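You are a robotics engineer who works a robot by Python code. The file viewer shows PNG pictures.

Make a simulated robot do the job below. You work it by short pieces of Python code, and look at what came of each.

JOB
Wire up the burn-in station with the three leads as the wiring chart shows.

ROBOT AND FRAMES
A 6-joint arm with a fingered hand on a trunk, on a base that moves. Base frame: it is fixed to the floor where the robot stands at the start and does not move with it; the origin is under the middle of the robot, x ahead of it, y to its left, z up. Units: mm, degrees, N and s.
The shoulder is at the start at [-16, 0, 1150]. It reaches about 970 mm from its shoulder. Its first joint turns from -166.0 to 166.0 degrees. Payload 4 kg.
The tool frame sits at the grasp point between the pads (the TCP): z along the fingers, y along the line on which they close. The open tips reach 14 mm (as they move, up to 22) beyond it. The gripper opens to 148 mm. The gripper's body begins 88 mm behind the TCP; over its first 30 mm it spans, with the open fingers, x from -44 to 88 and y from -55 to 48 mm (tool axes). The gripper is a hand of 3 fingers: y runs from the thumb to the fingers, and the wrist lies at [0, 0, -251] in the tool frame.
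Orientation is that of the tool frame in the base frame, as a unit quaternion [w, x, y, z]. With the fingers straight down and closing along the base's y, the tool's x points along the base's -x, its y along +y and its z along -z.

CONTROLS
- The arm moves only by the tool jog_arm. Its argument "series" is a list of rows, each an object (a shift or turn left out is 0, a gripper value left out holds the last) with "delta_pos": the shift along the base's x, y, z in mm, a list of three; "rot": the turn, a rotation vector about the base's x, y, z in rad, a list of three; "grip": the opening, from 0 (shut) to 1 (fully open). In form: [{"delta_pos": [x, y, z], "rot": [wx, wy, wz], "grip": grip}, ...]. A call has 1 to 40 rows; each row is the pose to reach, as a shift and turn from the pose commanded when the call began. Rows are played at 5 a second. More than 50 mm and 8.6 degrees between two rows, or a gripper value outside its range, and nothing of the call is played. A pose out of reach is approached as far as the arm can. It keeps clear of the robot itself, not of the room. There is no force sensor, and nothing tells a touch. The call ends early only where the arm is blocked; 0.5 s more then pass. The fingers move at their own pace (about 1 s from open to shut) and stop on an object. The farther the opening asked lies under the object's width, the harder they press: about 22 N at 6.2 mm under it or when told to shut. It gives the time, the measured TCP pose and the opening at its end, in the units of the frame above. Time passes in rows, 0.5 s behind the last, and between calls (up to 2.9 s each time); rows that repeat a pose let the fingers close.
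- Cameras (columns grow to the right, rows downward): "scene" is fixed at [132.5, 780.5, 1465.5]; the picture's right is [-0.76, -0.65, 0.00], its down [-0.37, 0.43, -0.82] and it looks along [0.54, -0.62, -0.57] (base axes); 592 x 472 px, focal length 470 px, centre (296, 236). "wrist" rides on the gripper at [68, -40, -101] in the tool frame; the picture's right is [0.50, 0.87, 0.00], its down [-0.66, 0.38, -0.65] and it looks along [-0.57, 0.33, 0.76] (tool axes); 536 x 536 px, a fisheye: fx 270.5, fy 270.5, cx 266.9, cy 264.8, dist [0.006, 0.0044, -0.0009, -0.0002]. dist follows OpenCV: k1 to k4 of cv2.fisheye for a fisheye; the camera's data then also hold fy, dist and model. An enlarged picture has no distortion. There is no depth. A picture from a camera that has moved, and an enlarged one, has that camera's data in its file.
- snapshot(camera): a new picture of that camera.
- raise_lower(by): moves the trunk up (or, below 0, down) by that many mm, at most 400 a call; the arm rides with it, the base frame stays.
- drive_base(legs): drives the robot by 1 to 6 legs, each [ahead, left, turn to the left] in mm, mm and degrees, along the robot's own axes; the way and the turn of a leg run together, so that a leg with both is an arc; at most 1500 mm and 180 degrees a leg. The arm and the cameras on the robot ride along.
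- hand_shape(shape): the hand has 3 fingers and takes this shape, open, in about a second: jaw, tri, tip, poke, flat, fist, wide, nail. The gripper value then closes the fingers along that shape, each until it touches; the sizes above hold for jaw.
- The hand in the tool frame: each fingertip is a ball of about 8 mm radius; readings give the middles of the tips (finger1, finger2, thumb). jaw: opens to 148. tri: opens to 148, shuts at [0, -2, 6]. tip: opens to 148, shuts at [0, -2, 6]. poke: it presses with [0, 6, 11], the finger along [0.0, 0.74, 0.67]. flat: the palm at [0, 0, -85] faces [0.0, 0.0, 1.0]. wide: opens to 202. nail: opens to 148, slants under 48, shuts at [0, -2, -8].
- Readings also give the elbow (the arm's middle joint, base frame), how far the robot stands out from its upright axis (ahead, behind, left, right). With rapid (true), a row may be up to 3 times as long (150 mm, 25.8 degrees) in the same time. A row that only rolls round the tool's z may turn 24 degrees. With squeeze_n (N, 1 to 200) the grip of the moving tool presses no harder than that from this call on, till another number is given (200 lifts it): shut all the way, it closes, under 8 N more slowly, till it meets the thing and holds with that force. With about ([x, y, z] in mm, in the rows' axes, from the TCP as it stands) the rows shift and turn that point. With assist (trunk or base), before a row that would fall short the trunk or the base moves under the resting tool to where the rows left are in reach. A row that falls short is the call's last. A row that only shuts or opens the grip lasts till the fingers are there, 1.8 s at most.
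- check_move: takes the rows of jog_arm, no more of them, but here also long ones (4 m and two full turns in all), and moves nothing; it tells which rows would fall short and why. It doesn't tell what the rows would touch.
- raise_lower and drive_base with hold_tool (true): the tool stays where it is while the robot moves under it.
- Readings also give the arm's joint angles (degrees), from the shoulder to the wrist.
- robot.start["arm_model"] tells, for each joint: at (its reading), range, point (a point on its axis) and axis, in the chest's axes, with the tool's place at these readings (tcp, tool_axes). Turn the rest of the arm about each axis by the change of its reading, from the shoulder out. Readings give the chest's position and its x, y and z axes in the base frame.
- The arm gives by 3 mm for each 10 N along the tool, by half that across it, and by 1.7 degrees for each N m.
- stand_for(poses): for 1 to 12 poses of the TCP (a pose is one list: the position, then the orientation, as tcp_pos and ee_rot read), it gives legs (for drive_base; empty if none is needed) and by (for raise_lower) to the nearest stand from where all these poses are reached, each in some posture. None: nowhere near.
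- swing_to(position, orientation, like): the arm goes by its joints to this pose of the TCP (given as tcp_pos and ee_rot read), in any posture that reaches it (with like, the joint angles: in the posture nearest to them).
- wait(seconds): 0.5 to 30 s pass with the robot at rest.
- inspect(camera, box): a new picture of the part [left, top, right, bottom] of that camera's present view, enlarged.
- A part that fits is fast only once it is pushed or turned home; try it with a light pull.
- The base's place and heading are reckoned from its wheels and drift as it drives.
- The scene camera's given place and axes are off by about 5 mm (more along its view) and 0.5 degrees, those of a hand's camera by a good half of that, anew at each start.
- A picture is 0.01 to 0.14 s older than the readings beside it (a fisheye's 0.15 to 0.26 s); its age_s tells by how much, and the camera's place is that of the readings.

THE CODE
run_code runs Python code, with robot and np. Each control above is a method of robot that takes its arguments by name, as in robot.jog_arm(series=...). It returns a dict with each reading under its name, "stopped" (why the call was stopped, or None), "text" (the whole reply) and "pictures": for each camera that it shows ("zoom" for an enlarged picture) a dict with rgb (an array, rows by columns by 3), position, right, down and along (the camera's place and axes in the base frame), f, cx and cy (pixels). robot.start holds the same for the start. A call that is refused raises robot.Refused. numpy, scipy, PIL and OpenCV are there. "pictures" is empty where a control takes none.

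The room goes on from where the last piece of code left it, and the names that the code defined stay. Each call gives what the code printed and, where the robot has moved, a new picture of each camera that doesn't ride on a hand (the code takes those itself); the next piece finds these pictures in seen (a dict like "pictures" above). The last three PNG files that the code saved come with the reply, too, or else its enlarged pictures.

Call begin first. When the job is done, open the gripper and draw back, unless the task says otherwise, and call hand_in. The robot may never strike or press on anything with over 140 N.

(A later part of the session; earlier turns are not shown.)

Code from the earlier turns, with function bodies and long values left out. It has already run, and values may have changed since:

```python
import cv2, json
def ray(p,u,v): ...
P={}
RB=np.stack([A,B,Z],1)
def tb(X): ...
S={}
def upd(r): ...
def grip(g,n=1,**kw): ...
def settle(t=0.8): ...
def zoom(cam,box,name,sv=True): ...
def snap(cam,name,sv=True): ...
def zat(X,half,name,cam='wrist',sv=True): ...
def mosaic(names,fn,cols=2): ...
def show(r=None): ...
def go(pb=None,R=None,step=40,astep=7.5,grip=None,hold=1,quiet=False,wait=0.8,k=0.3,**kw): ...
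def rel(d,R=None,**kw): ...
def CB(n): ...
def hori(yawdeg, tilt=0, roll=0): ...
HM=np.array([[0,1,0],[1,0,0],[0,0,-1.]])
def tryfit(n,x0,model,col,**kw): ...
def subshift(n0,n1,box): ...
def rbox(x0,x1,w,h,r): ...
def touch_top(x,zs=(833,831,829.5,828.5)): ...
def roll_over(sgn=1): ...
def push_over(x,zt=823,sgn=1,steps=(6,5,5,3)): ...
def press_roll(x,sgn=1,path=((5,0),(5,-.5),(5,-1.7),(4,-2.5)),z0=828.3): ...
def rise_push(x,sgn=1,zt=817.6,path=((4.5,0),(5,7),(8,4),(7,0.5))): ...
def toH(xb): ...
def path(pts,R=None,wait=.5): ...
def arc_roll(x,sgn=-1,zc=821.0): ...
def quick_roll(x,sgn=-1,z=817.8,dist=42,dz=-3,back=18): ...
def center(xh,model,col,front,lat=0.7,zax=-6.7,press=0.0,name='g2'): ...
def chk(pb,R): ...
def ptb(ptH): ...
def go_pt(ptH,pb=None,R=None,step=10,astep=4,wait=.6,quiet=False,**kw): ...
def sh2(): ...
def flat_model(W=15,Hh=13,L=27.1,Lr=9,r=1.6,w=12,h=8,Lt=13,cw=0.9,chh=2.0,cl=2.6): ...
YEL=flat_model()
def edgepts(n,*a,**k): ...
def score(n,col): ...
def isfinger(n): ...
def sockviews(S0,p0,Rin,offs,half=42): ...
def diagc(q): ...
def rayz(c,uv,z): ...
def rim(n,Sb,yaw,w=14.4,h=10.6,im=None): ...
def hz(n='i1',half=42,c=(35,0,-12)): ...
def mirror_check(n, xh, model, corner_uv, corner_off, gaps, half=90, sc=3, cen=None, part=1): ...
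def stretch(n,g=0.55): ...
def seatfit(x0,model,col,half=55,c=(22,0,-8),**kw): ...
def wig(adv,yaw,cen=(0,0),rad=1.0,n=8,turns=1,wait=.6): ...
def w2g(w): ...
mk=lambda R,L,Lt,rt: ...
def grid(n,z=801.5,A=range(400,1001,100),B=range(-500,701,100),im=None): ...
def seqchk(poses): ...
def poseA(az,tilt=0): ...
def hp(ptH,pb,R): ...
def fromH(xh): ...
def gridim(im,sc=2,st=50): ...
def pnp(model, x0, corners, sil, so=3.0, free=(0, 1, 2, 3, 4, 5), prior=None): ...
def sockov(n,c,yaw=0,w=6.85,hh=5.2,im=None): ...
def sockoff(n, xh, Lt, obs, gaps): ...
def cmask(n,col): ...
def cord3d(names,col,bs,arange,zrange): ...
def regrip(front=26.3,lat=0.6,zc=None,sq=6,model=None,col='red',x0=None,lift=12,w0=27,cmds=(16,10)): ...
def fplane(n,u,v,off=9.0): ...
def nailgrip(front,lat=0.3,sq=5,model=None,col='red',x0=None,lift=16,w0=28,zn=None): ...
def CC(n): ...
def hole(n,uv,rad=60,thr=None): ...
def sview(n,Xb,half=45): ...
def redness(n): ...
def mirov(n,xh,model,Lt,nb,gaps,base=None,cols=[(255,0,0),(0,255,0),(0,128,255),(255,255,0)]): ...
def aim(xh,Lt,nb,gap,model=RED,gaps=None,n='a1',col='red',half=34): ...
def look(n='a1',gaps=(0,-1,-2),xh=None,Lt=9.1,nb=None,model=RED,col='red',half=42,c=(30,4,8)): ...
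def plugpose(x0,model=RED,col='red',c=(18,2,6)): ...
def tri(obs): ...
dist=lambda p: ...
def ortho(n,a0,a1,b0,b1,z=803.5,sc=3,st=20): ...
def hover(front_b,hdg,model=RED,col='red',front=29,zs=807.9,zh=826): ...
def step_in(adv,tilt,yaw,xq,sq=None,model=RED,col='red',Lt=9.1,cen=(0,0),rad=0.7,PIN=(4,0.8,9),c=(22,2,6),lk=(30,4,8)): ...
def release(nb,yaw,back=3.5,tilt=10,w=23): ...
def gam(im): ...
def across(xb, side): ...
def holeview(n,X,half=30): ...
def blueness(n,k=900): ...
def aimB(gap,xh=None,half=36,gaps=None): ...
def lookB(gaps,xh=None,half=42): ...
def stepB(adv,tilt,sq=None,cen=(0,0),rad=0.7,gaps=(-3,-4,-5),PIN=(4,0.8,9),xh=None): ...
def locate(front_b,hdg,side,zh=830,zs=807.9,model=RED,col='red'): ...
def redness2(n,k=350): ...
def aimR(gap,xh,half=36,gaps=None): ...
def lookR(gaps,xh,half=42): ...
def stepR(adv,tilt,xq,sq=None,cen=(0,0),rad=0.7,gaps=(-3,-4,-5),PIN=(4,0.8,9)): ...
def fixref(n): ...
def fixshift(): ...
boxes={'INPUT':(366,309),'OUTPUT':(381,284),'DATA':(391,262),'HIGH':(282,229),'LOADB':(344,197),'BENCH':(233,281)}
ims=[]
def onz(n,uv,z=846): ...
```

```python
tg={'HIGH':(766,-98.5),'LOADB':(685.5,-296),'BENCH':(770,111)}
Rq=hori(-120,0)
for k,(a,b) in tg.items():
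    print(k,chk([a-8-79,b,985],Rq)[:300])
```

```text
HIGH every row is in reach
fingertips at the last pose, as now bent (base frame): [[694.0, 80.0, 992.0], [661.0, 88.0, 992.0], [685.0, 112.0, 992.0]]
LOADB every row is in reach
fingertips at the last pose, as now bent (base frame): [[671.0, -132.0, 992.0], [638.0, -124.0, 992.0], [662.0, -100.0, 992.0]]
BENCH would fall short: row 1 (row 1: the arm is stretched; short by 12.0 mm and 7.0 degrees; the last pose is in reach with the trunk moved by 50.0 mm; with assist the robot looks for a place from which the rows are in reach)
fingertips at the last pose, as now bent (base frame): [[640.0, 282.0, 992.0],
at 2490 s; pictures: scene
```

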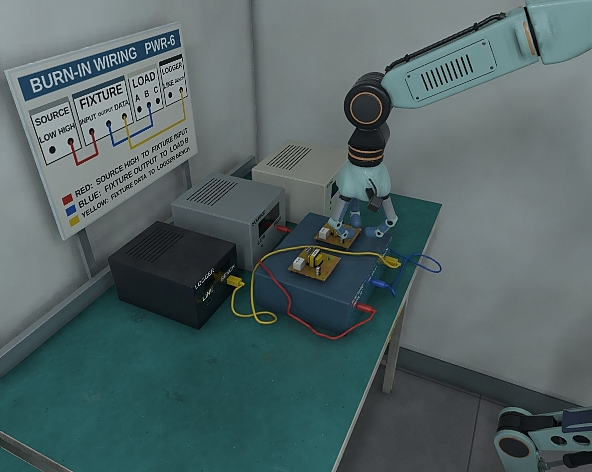

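```python
go([560,0,1000],hori(-60,0),step=30,wait=0,quiet=True,k=0)
ims=[]
for k,(a,b),da in (('LOADB',tg['LOADB'],8),('HIGH',tg['HIGH'],8),('BENCH',tg['BENCH'],28)):
    r=go([a-da-79,b,985],Rq,step=25,wait=1.0,quiet=True,k=0)
    uv=sview('t'+k,[a-10,b,846],36); im=stretch('t'+k,0.6); cv2.putText(im,k,(10,25),0,.8,(255,255,255),2); ims.append(im)
    uv=sview('u'+k,[a-2,b,846],18); im=stretch('u'+k,0.6); ims.append(im)
mosaic([ims[0],ims[2],ims[4],ims[1],ims[3],ims[5]],'m.png',3)
```

```text
at 2502 s; pictures: scene, m.png
```

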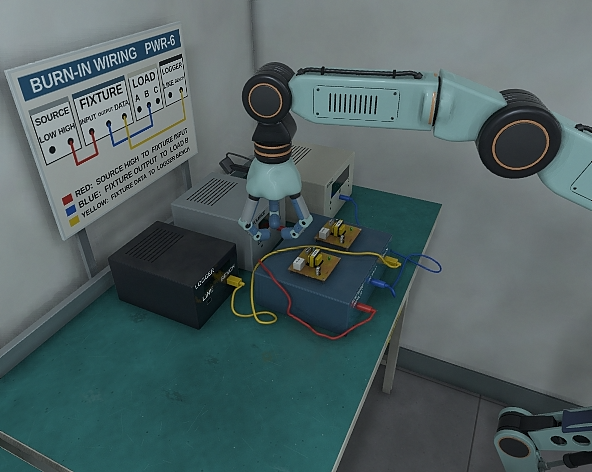

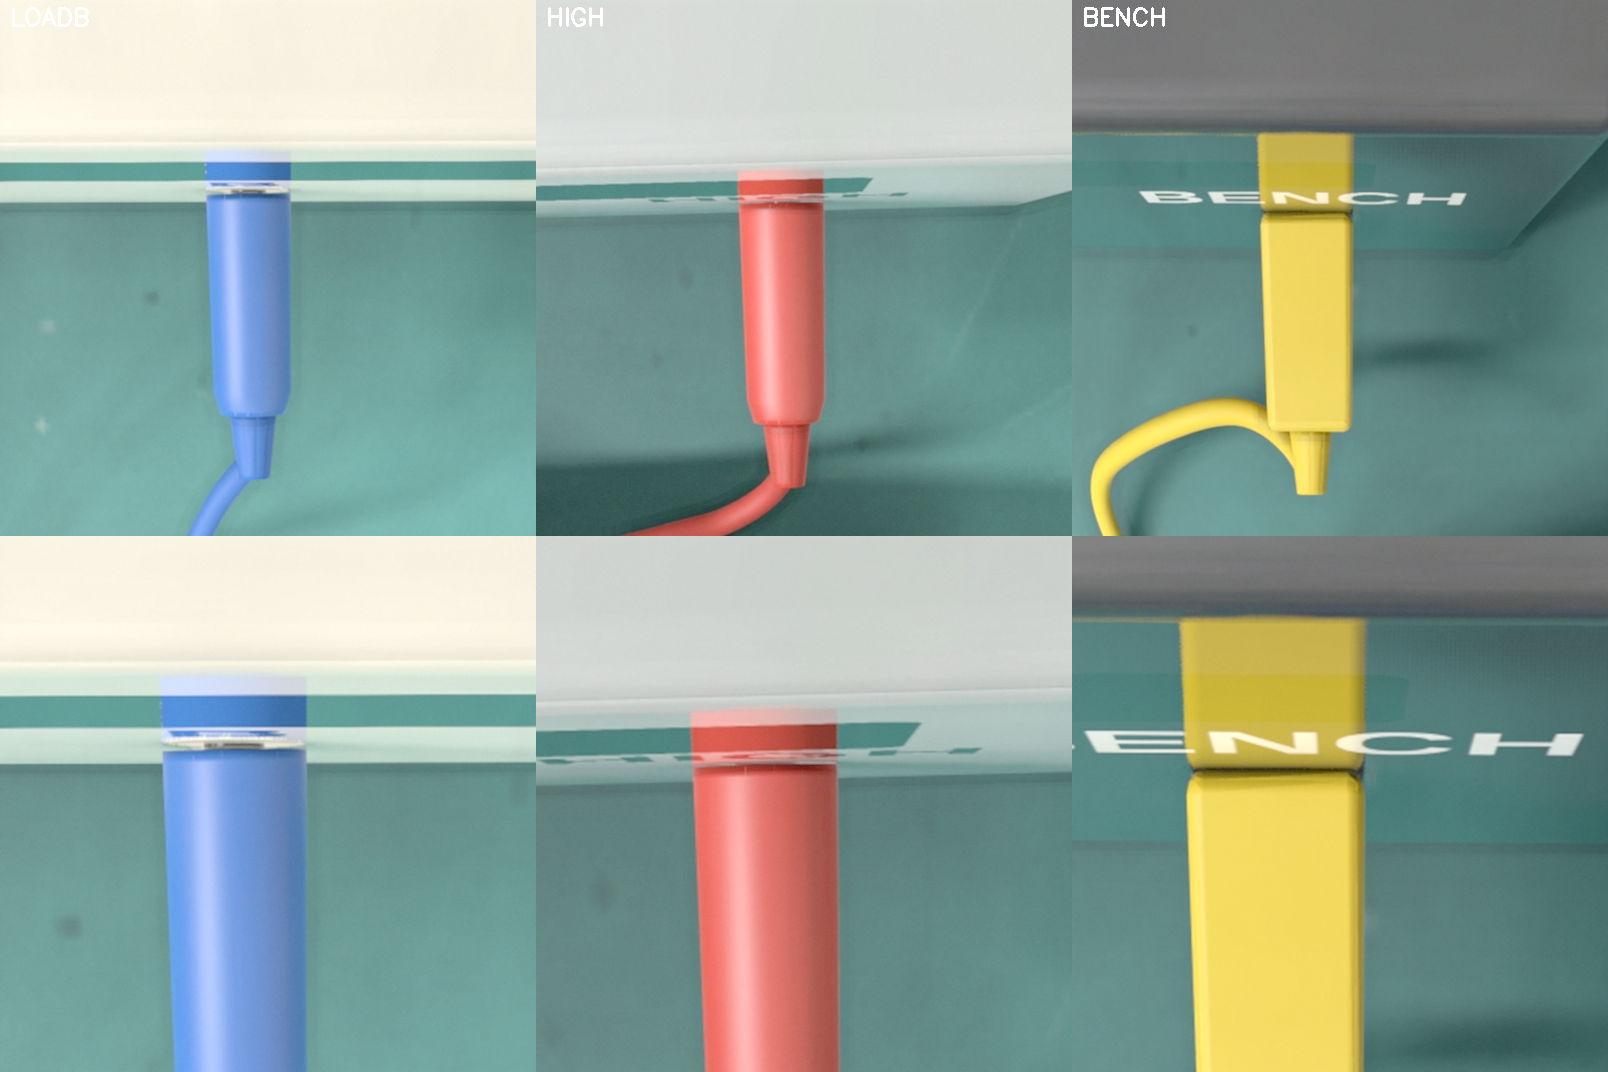

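```python
go([560,20,1010],hori(-60,0),step=30,wait=0,quiet=True,k=0)
go([420,-80,980],hori(-2.2,12),step=30,wait=0.5,quiet=True,k=0)
r=upd(robot.hand_shape(shape='poke')); r=settle(.8); print(r['width'],r['fingertips']); show()
print([ (m_[:,0].min(),m_[:,0].max(),np.abs(m_[:,1]).max(),np.abs(m_[:,2]).max()) for m_ in YEL])
zat(ptb([0,0,40]),55,'s1','scene',False); snap('wrist','w',False)
mosaic([P['s1']['rgb'],stretch('w')],'m.png',2)
```

```text
0.0 [[16.6, 9.8, -32.7], [-17.1, 9.6, -32.5], [0.1, 0.4, 5.8]]
t 2509.2 tcp [420.79 -77.69 979.7 ] err [ 0.79  2.31 -0.3 ] rot err [-0.01 -0.1   0.09] y [ 0.98 -0.04  0.21] z [ 0.21 -0.01 -0.98] w 0.0 stop None J [5.3, -2.6, 0.0, 121.9, 2.4, 38.4, -4.4]
[(np.float64(-27.1), np.float64(4.440892098500626e-16), np.float64(7.5), np.float64(6.5)), (np.float64(0.0), np.float64(13.0), np.float64(6.0), np.float64(4.0)), (np.float64(-36.1), np.float64(-27.1), np.float64(3.6), np.float64(3.6))]
at 2509 s; pictures: scene, m.png
```

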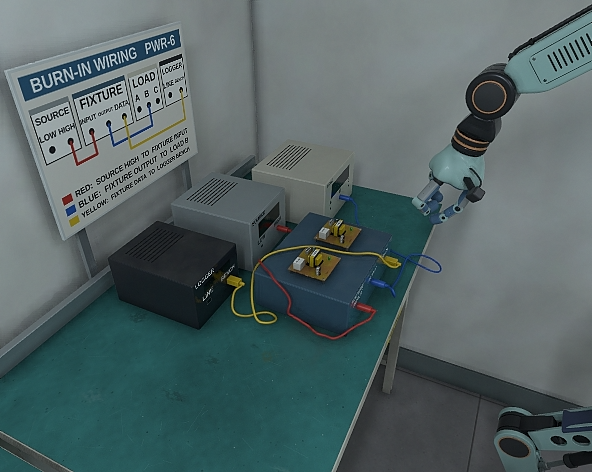

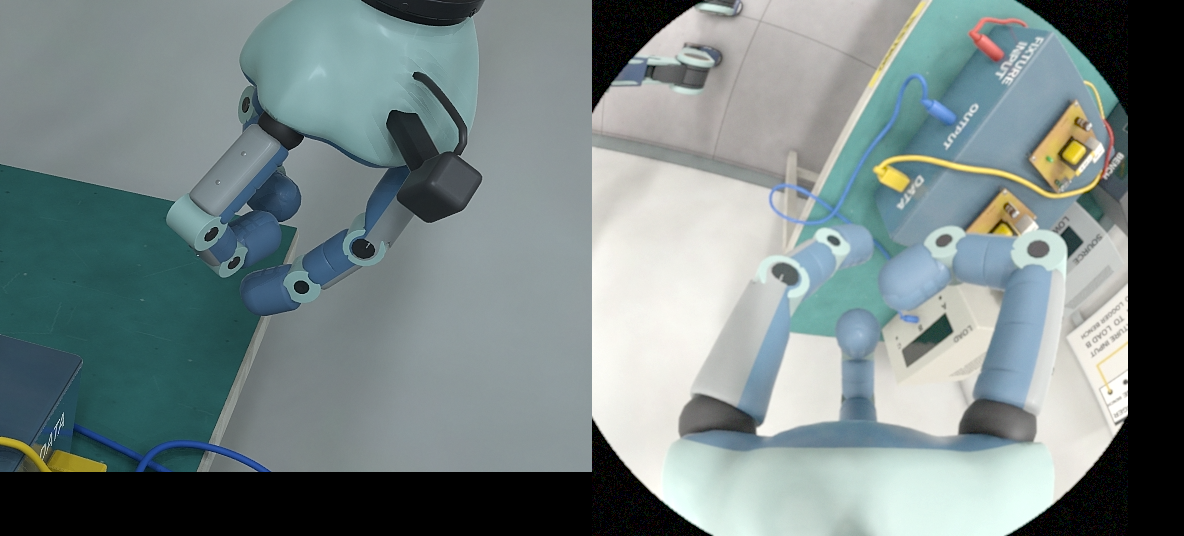

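```python
BALL=np.array([0.4,0,-5.8]); yF=-2.2; nD=np.array([np.cos(np.radians(yF)),np.sin(np.radians(yF)),0]); lD=np.array([-nD[1],nD[0],0])
SD=np.array([503.2,-82.3,846.2]); endD=SD-36.6*nD
go_pt(BALL,endD-30*nD+[0,0,50],hori(yF,17),step=15,wait=0,quiet=True)
r=go_pt(BALL,endD-24*nD,None,step=8,wait=1.0)
hz('w1',70,(RB.T@S['cR']@HM).T@(endD-tb(S['cp'])))
x,m,ims=tryfit('w1',toH(np.r_[SD-0.5*nD,np.radians(yF),0,0]),YEL,'yellow',free=(0,1,2),rngs=(30,15,8,4)); print(fromH(x)[:3],np.degrees(fromH(x)[3:]))
zat(endD,22,'s1','scene',False)
mosaic(ims+[P['s1']['rgb']],'m.png',2)
```

```text
t 2513.7 tcp [441.68 -79.21 851.1 ] err [ 1.11  0.68 -0.53] rot err [-0.01  0.05  0.07] y [ 0.96 -0.04  0.29] z [ 0.29 -0.01 -0.96] w 0.0 stop None J [5.0, 13.0, 0.0, 128.9, 8.3, 11.1, -10.2]
fit pos [49.56 14.32 -8.72] ypr [ 0. 17.  0.] m [] n [2] mad 0.0 sd [0.62 0.17 0.16]
[491.02 -67.5  857.78] [-2.2  0.   0. ]
at 2514 s; pictures: scene, m.png
```

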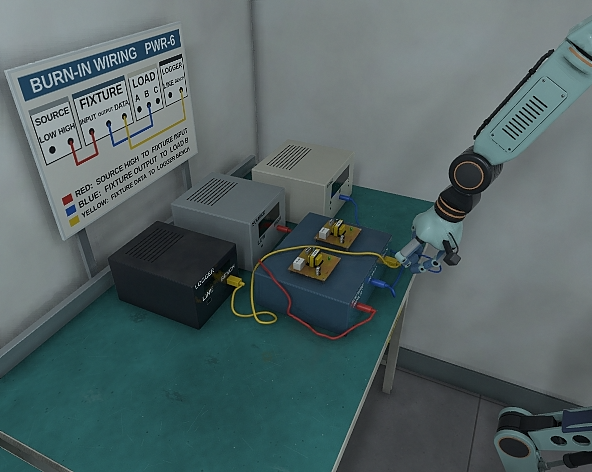

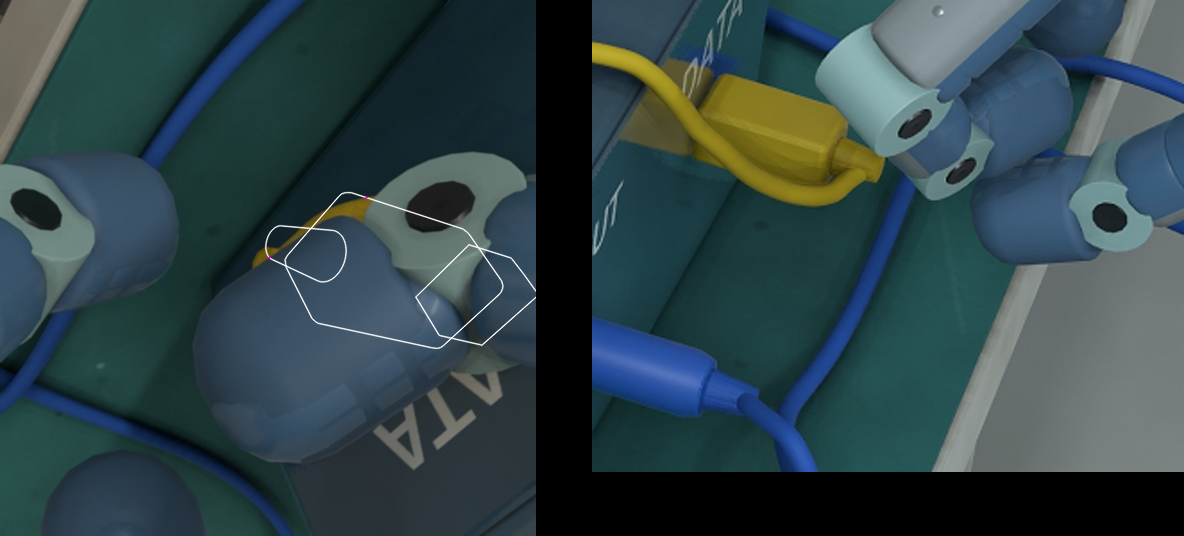

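```python
r=rel(12.5*nD,step=3,wait=1.0,quiet=True); print(tb(S['p'])-tb(S['cp']))
hz('w1',50,(RB.T@S['cR']@HM).T@(endD-tb(S['cp'])))
zoom('scene',[391-16,262-13,391+22,262+17],'s1',False)
mosaic([stretch('w1'),stretch('s1',.7)],'m.png',2)
```

```text
[0.21 1.69 0.07]
at 2516 s; pictures: scene, m.png
```

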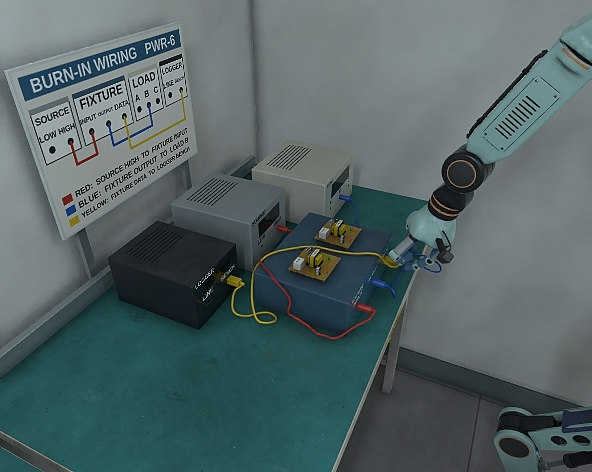

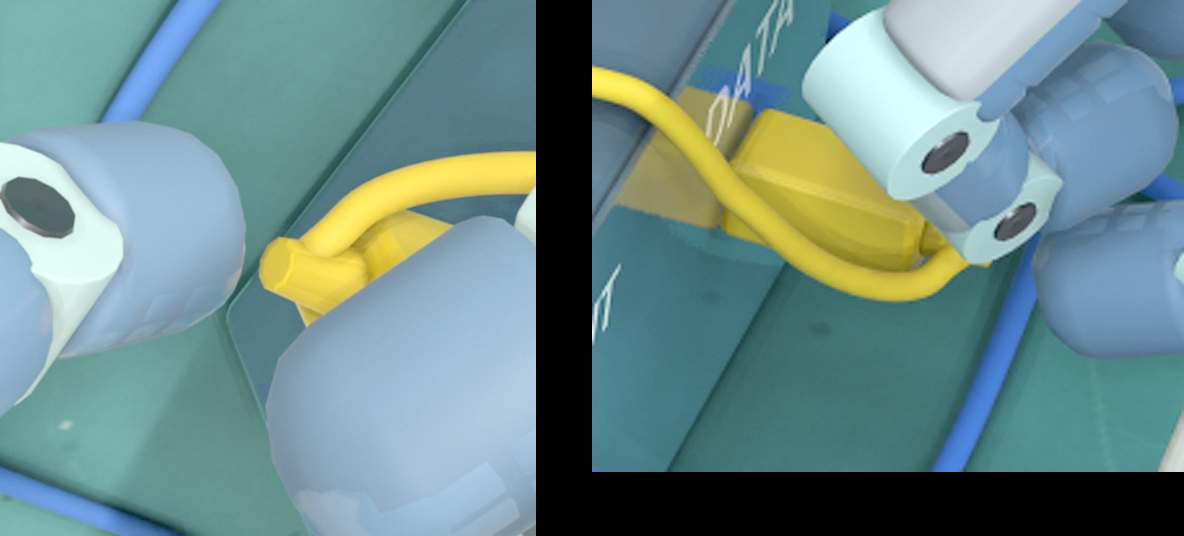

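```python
ims=[]
def zD(n): zoom('scene',[391-14,262-11,391+4,262+3.4],n,False); return stretch(n,.7)
ims.append(zD('d0'))
for dx in (4.5,1.5,1.5):
    r=rel(dx*nD,step=1.5,wait=.8,quiet=True); print(tb(S['p'])-tb(S['cp']),r['fingertips'][2])
    ims.append(zD('d1'))
hz('w1',50,(RB.T@S['cR']@HM).T@(endD-tb(S['cp']))); ims.append(stretch('w1'))
zoom('scene',[391-16,262-13,391+22,262+17],'s1',False); ims.append(stretch('s1',.7))
mosaic(ims,'m.png',3)
```

```text
[ 0.18  1.1  -0.53] [0.1, 0.4, 5.8]
[ 0.33  1.1  -0.63] [0.1, 0.4, 5.8]
[-0.83  0.54 -0.03] [0.7, -1.3, 6.0]
at 2521 s; pictures: scene, m.png
```

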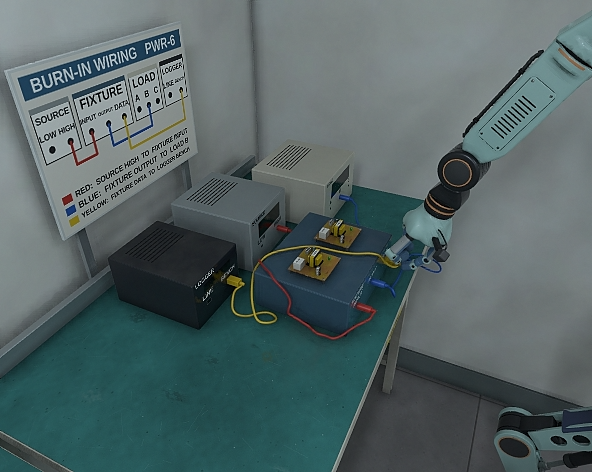

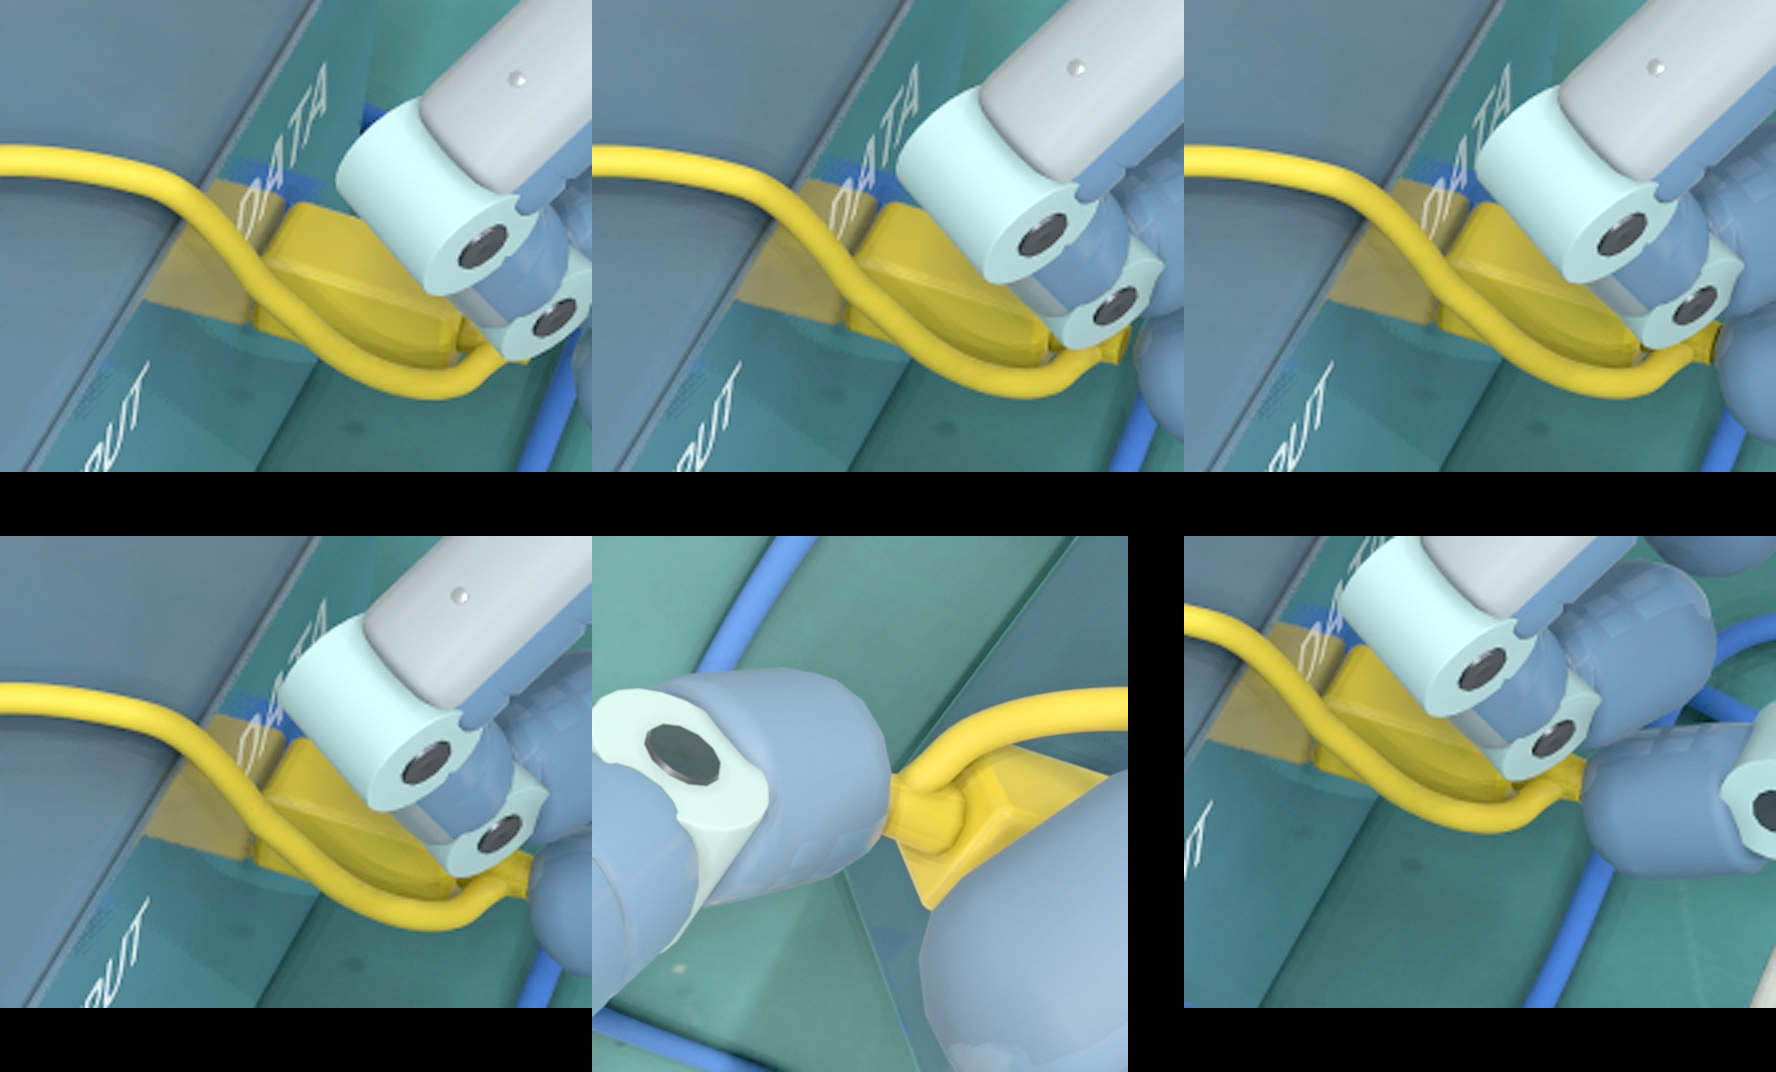

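```python
ims=[ims[0]]
for dx in (1.5,1.5,1.5):
    r=rel(dx*nD,step=1.5,wait=.8,quiet=True); e=tb(S['p'])-tb(S['cp']); print(e,r['fingertips'][2])
    ims.append(zD('d1'))
    if e[0]<-3.0: break
ims=[gridim(im[150:400,150:420],2) for im in ims]
hz('w1',50,(RB.T@S['cR']@HM).T@(endD-tb(S['cp']))); ims.append(stretch('w1'))
mosaic(ims,'m.png',3)
```

```text
[-1.68  1.04 -0.53] [-0.4, -1.1, 5.1]
[-1.57  1.99 -1.03] [0.1, -0.8, 6.2]
[-3.31  0.86 -1.23] [-0.2, -0.1, 6.6]
at 2525 s; pictures: scene, m.png
```

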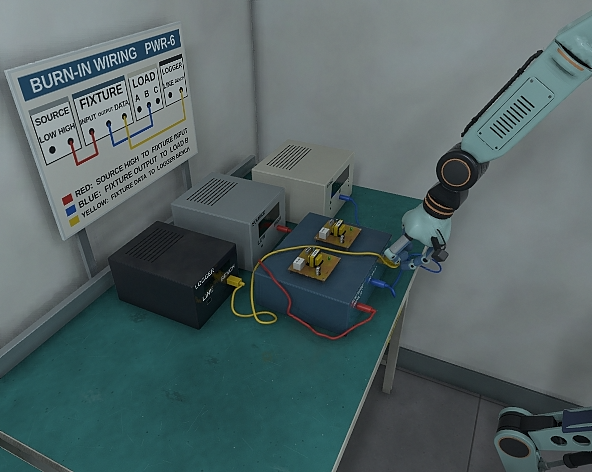

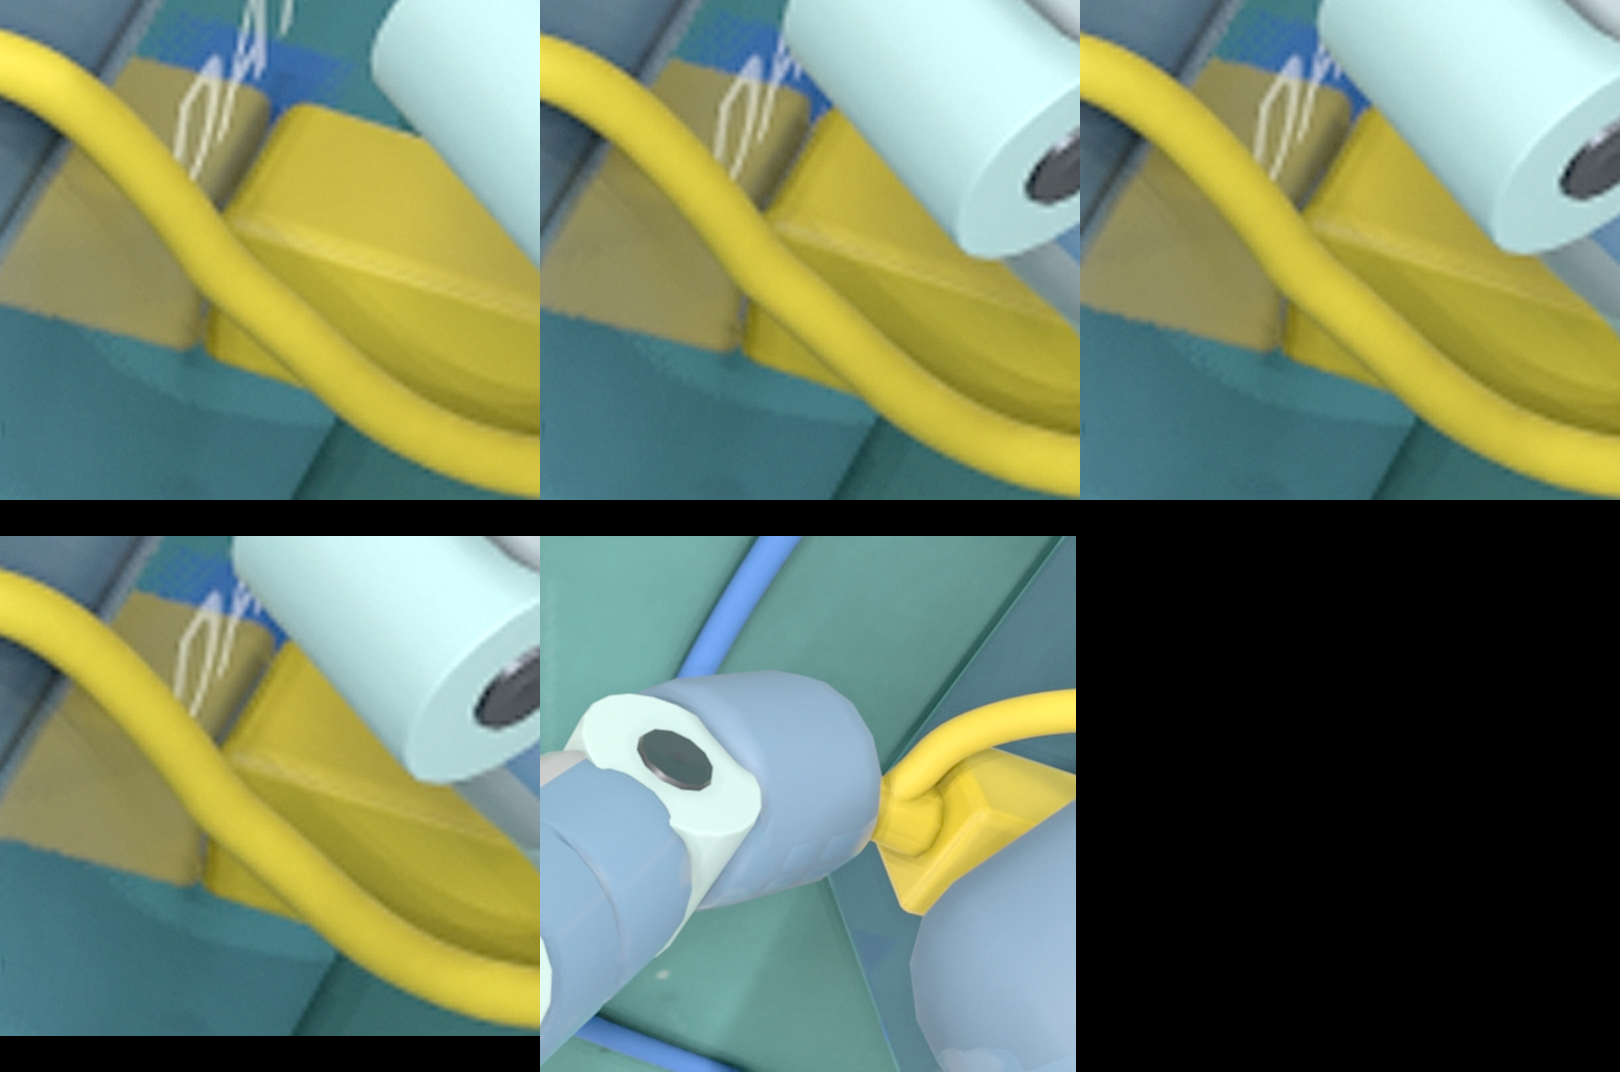

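```python
ims=[ims[0],ims[3]]
r=rel(1.3*nD,step=1.5,wait=1.0,quiet=True); print(tb(S['p'])-tb(S['cp']))
ims.append(gridim(zD('d1')[150:400,150:420],2))
r=rel(-22*nD,step=3,wait=1.0,quiet=True)
ims.append(gridim(zD('d1')[150:400,150:420],2))
mosaic(ims,'m.png',2); fixshift()
```

```text
[-4.17  0.99 -1.03]
fixture shift px ((-0.4615753975741086, -0.12074547982891204), 1.0052106767892837)
at 2530 s; pictures: scene, m.png
```

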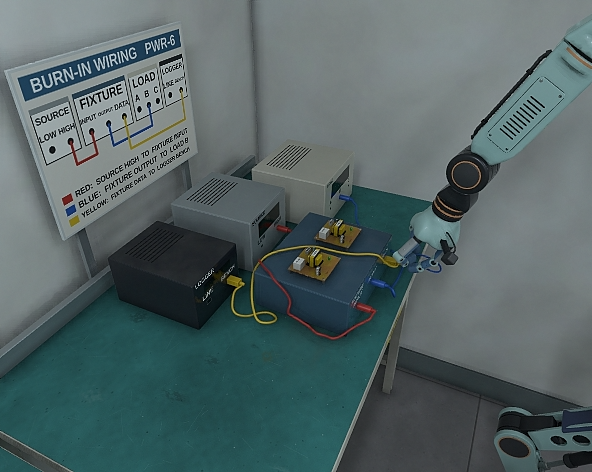

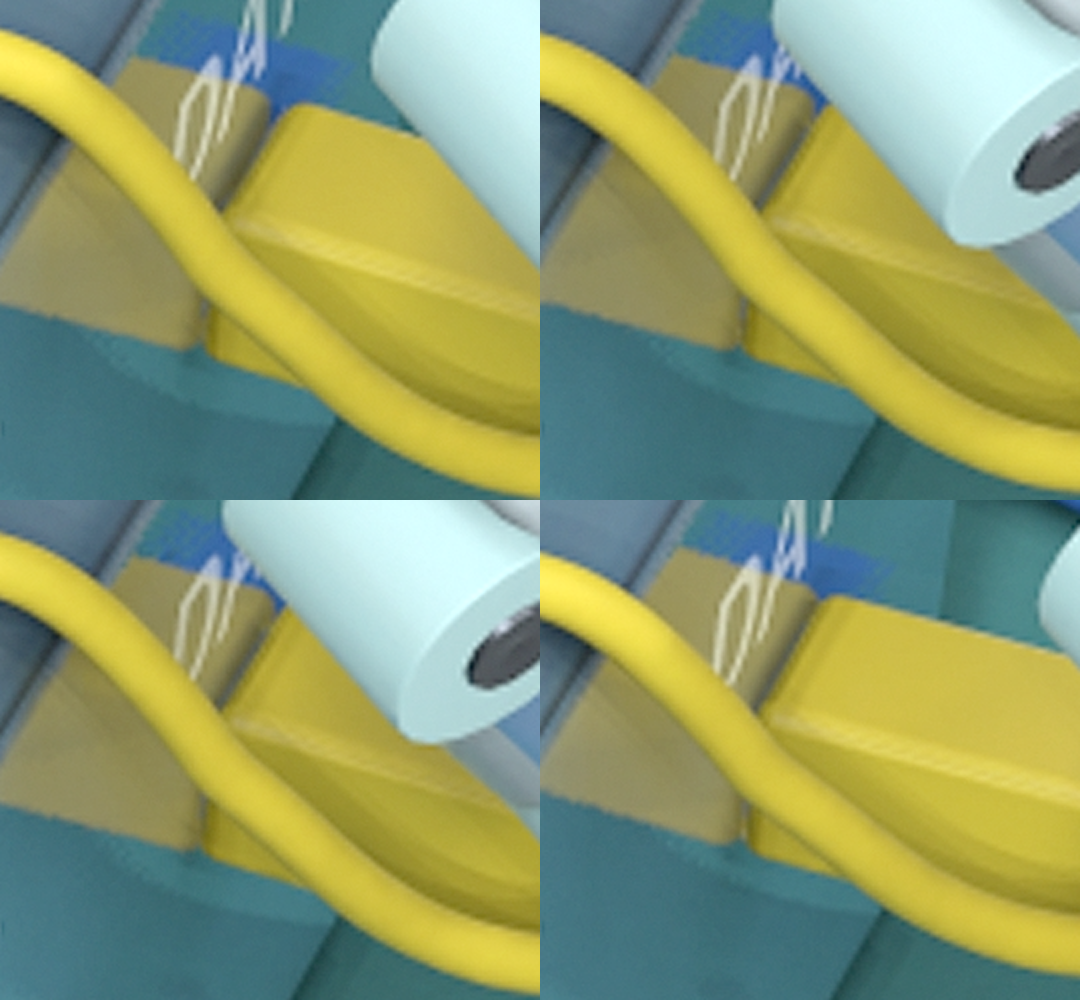

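```python
go(tb(S['cp'])+[-25,0,110],hori(-2,8),step=15,wait=0,quiet=True,k=0)
go([370,-60,1080],hori(0,0),step=30,wait=.5,quiet=True,k=0)
r=upd(robot.hand_shape(shape='jaw')); grip(1.0,2,squeeze_n=200); r=settle(5); show()
snap('scene','sc',False)
A=np.asarray(robot.start['pictures']['scene']['rgb']); B=np.asarray(P['sc']['rgb'])
cr=lambda im: gridim(np.ascontiguousarray(im[130:400,95:455]),2.2)
zoom('scene',[0,20,215,245],'ch',False)
mosaic([cr(A),cr(B),cr(np.dstack([A[...,1],B[...,1],B[...,1]])),P['ch']['rgb']],'m.png',2)
```

```text
t 2539.9 tcp [ 371.39  -58.75 1079.6 ] err [ 1.39  1.25 -0.4 ] rot err [-0.16  0.02  0.01] y [ 1.  0. -0.] z [-0. -0. -1.] w 146.2 stop None J [2.4, -9.1, 0.0, 110.6, 0.4, 68.3, -2.0]
at 2540 s; pictures: scene, m.png
```

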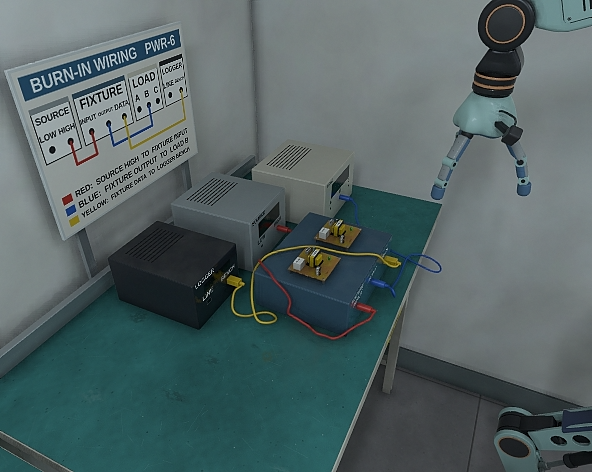

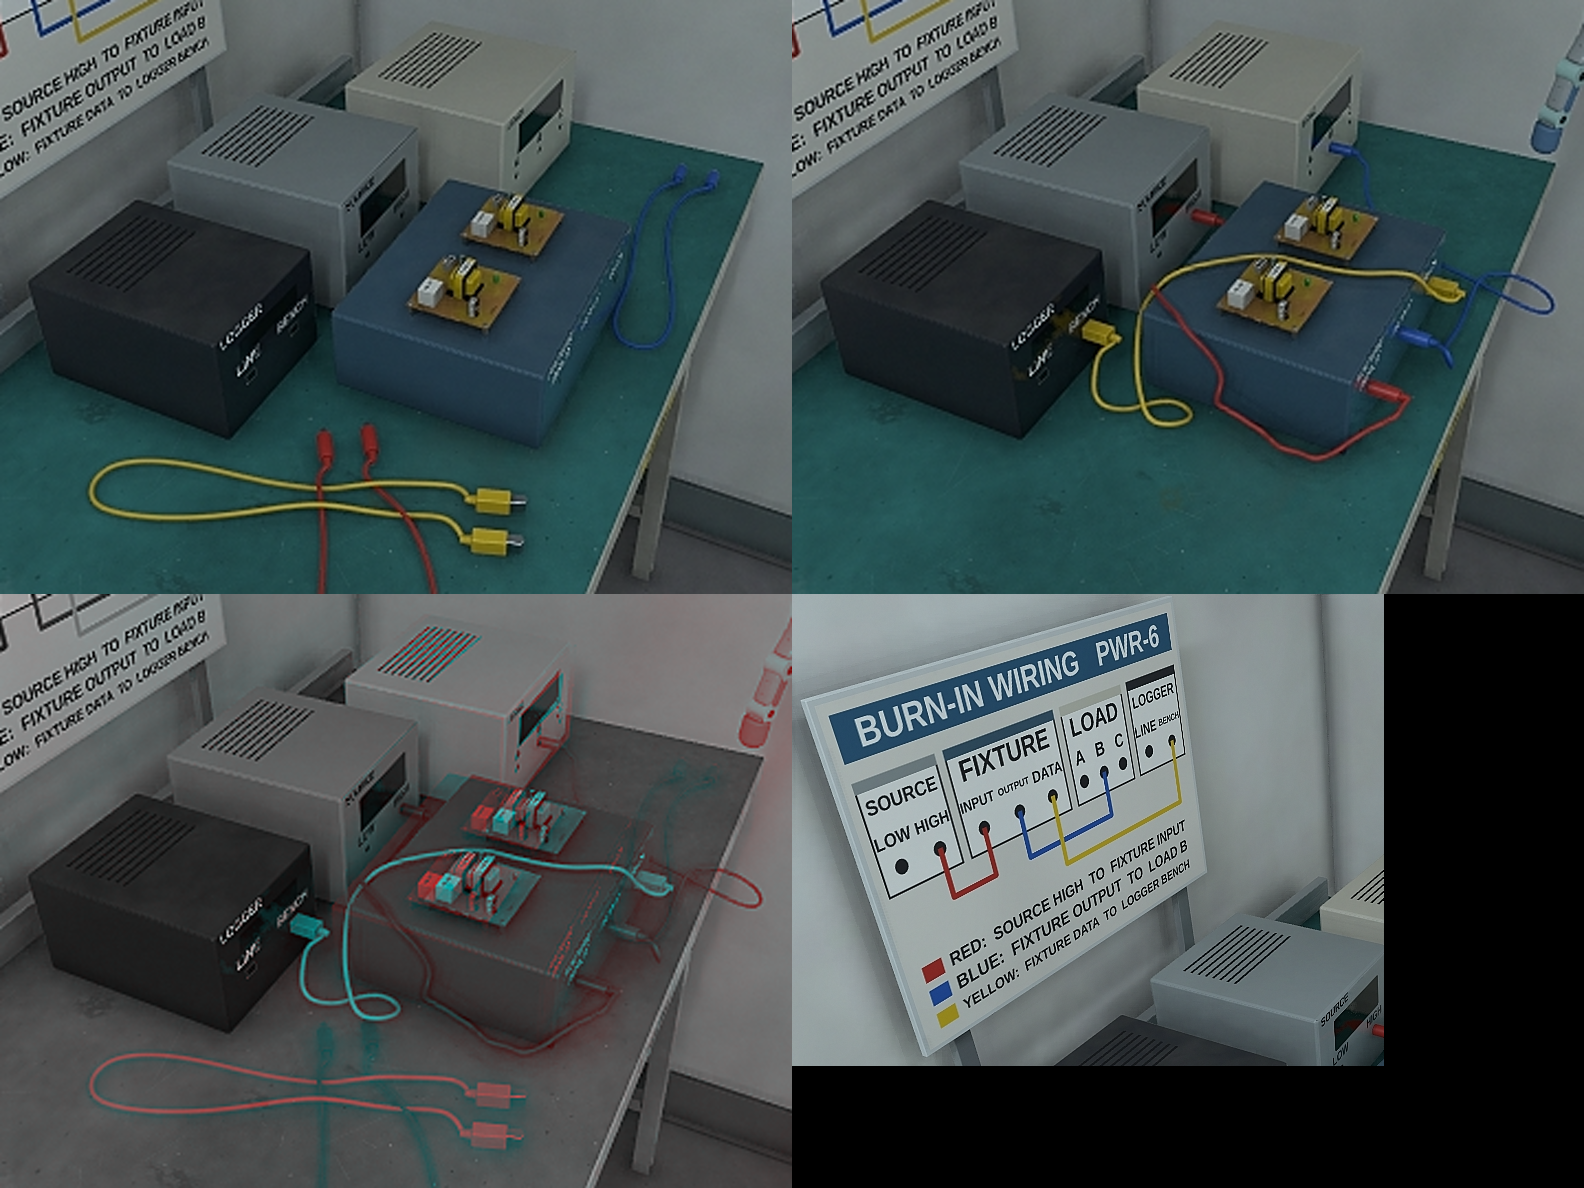

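```python
ims=[]
for k,(u,v) in boxes.items():
    zoom('scene',[u-20,v-16,u+20,v+16],'z'+k,False); im=stretch('z'+k,0.7); cv2.putText(im,k,(10,25),0,.8,(255,255,255),2); ims.append(im)
mosaic(ims,'m.png',3)
```

```text
at 2540 s; pictures: m.png
```

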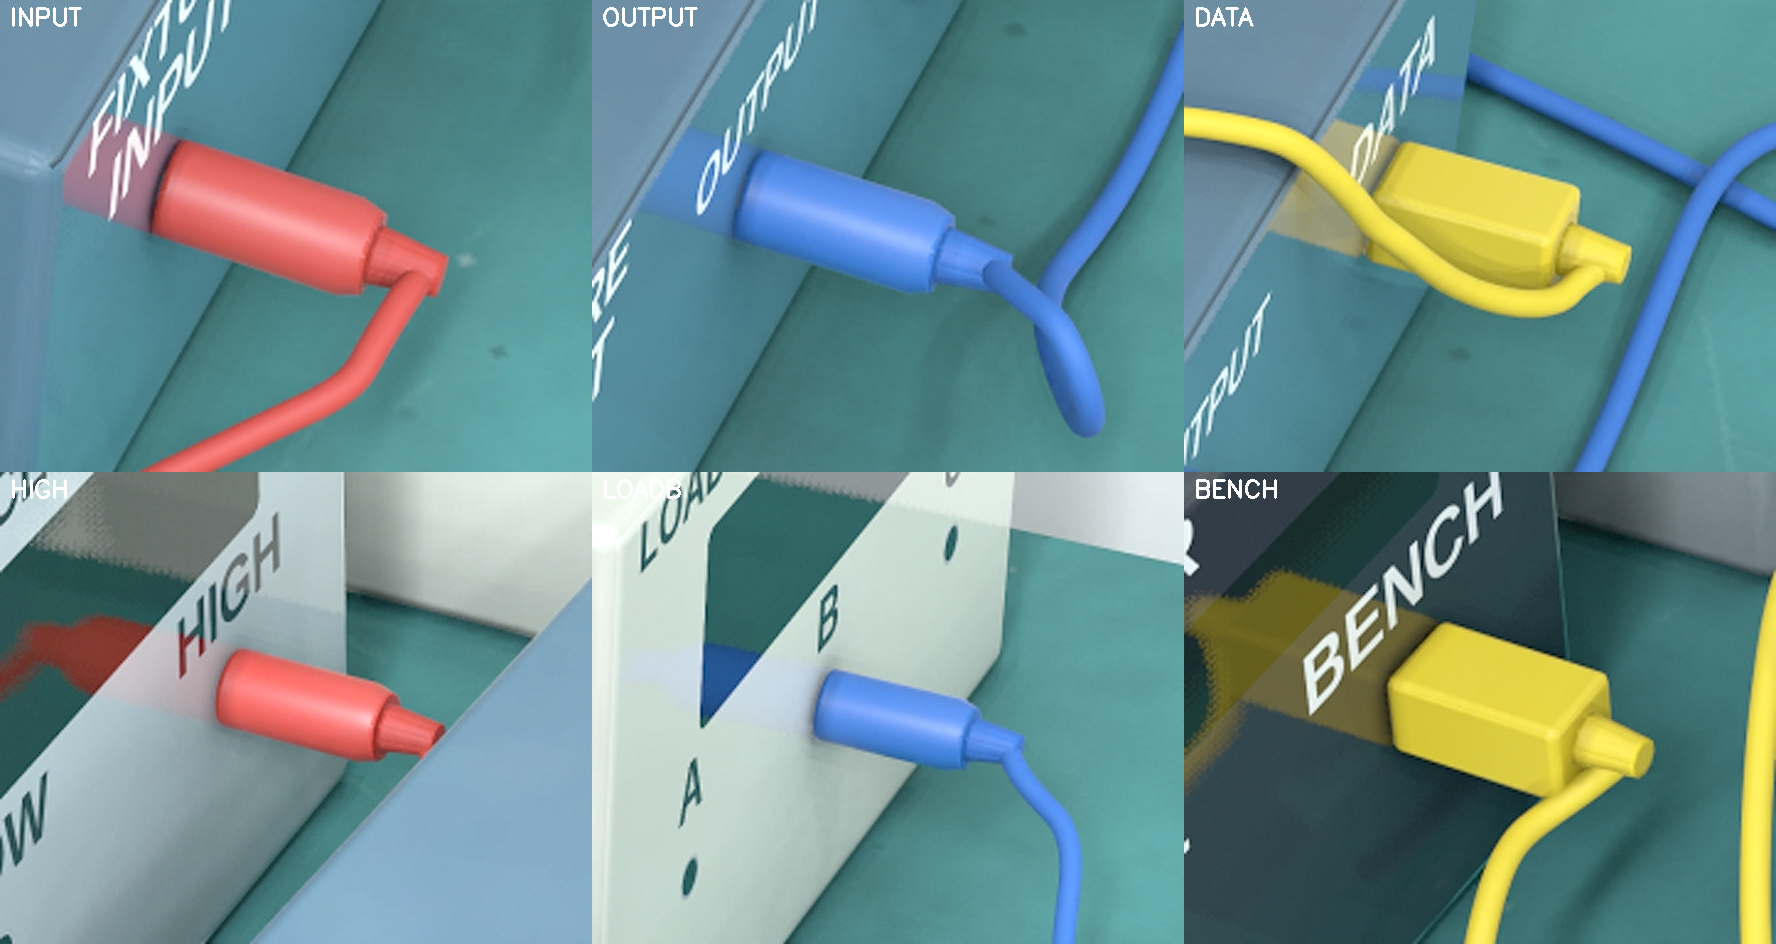

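Request:
hand_in()

```text
Handed in.
```

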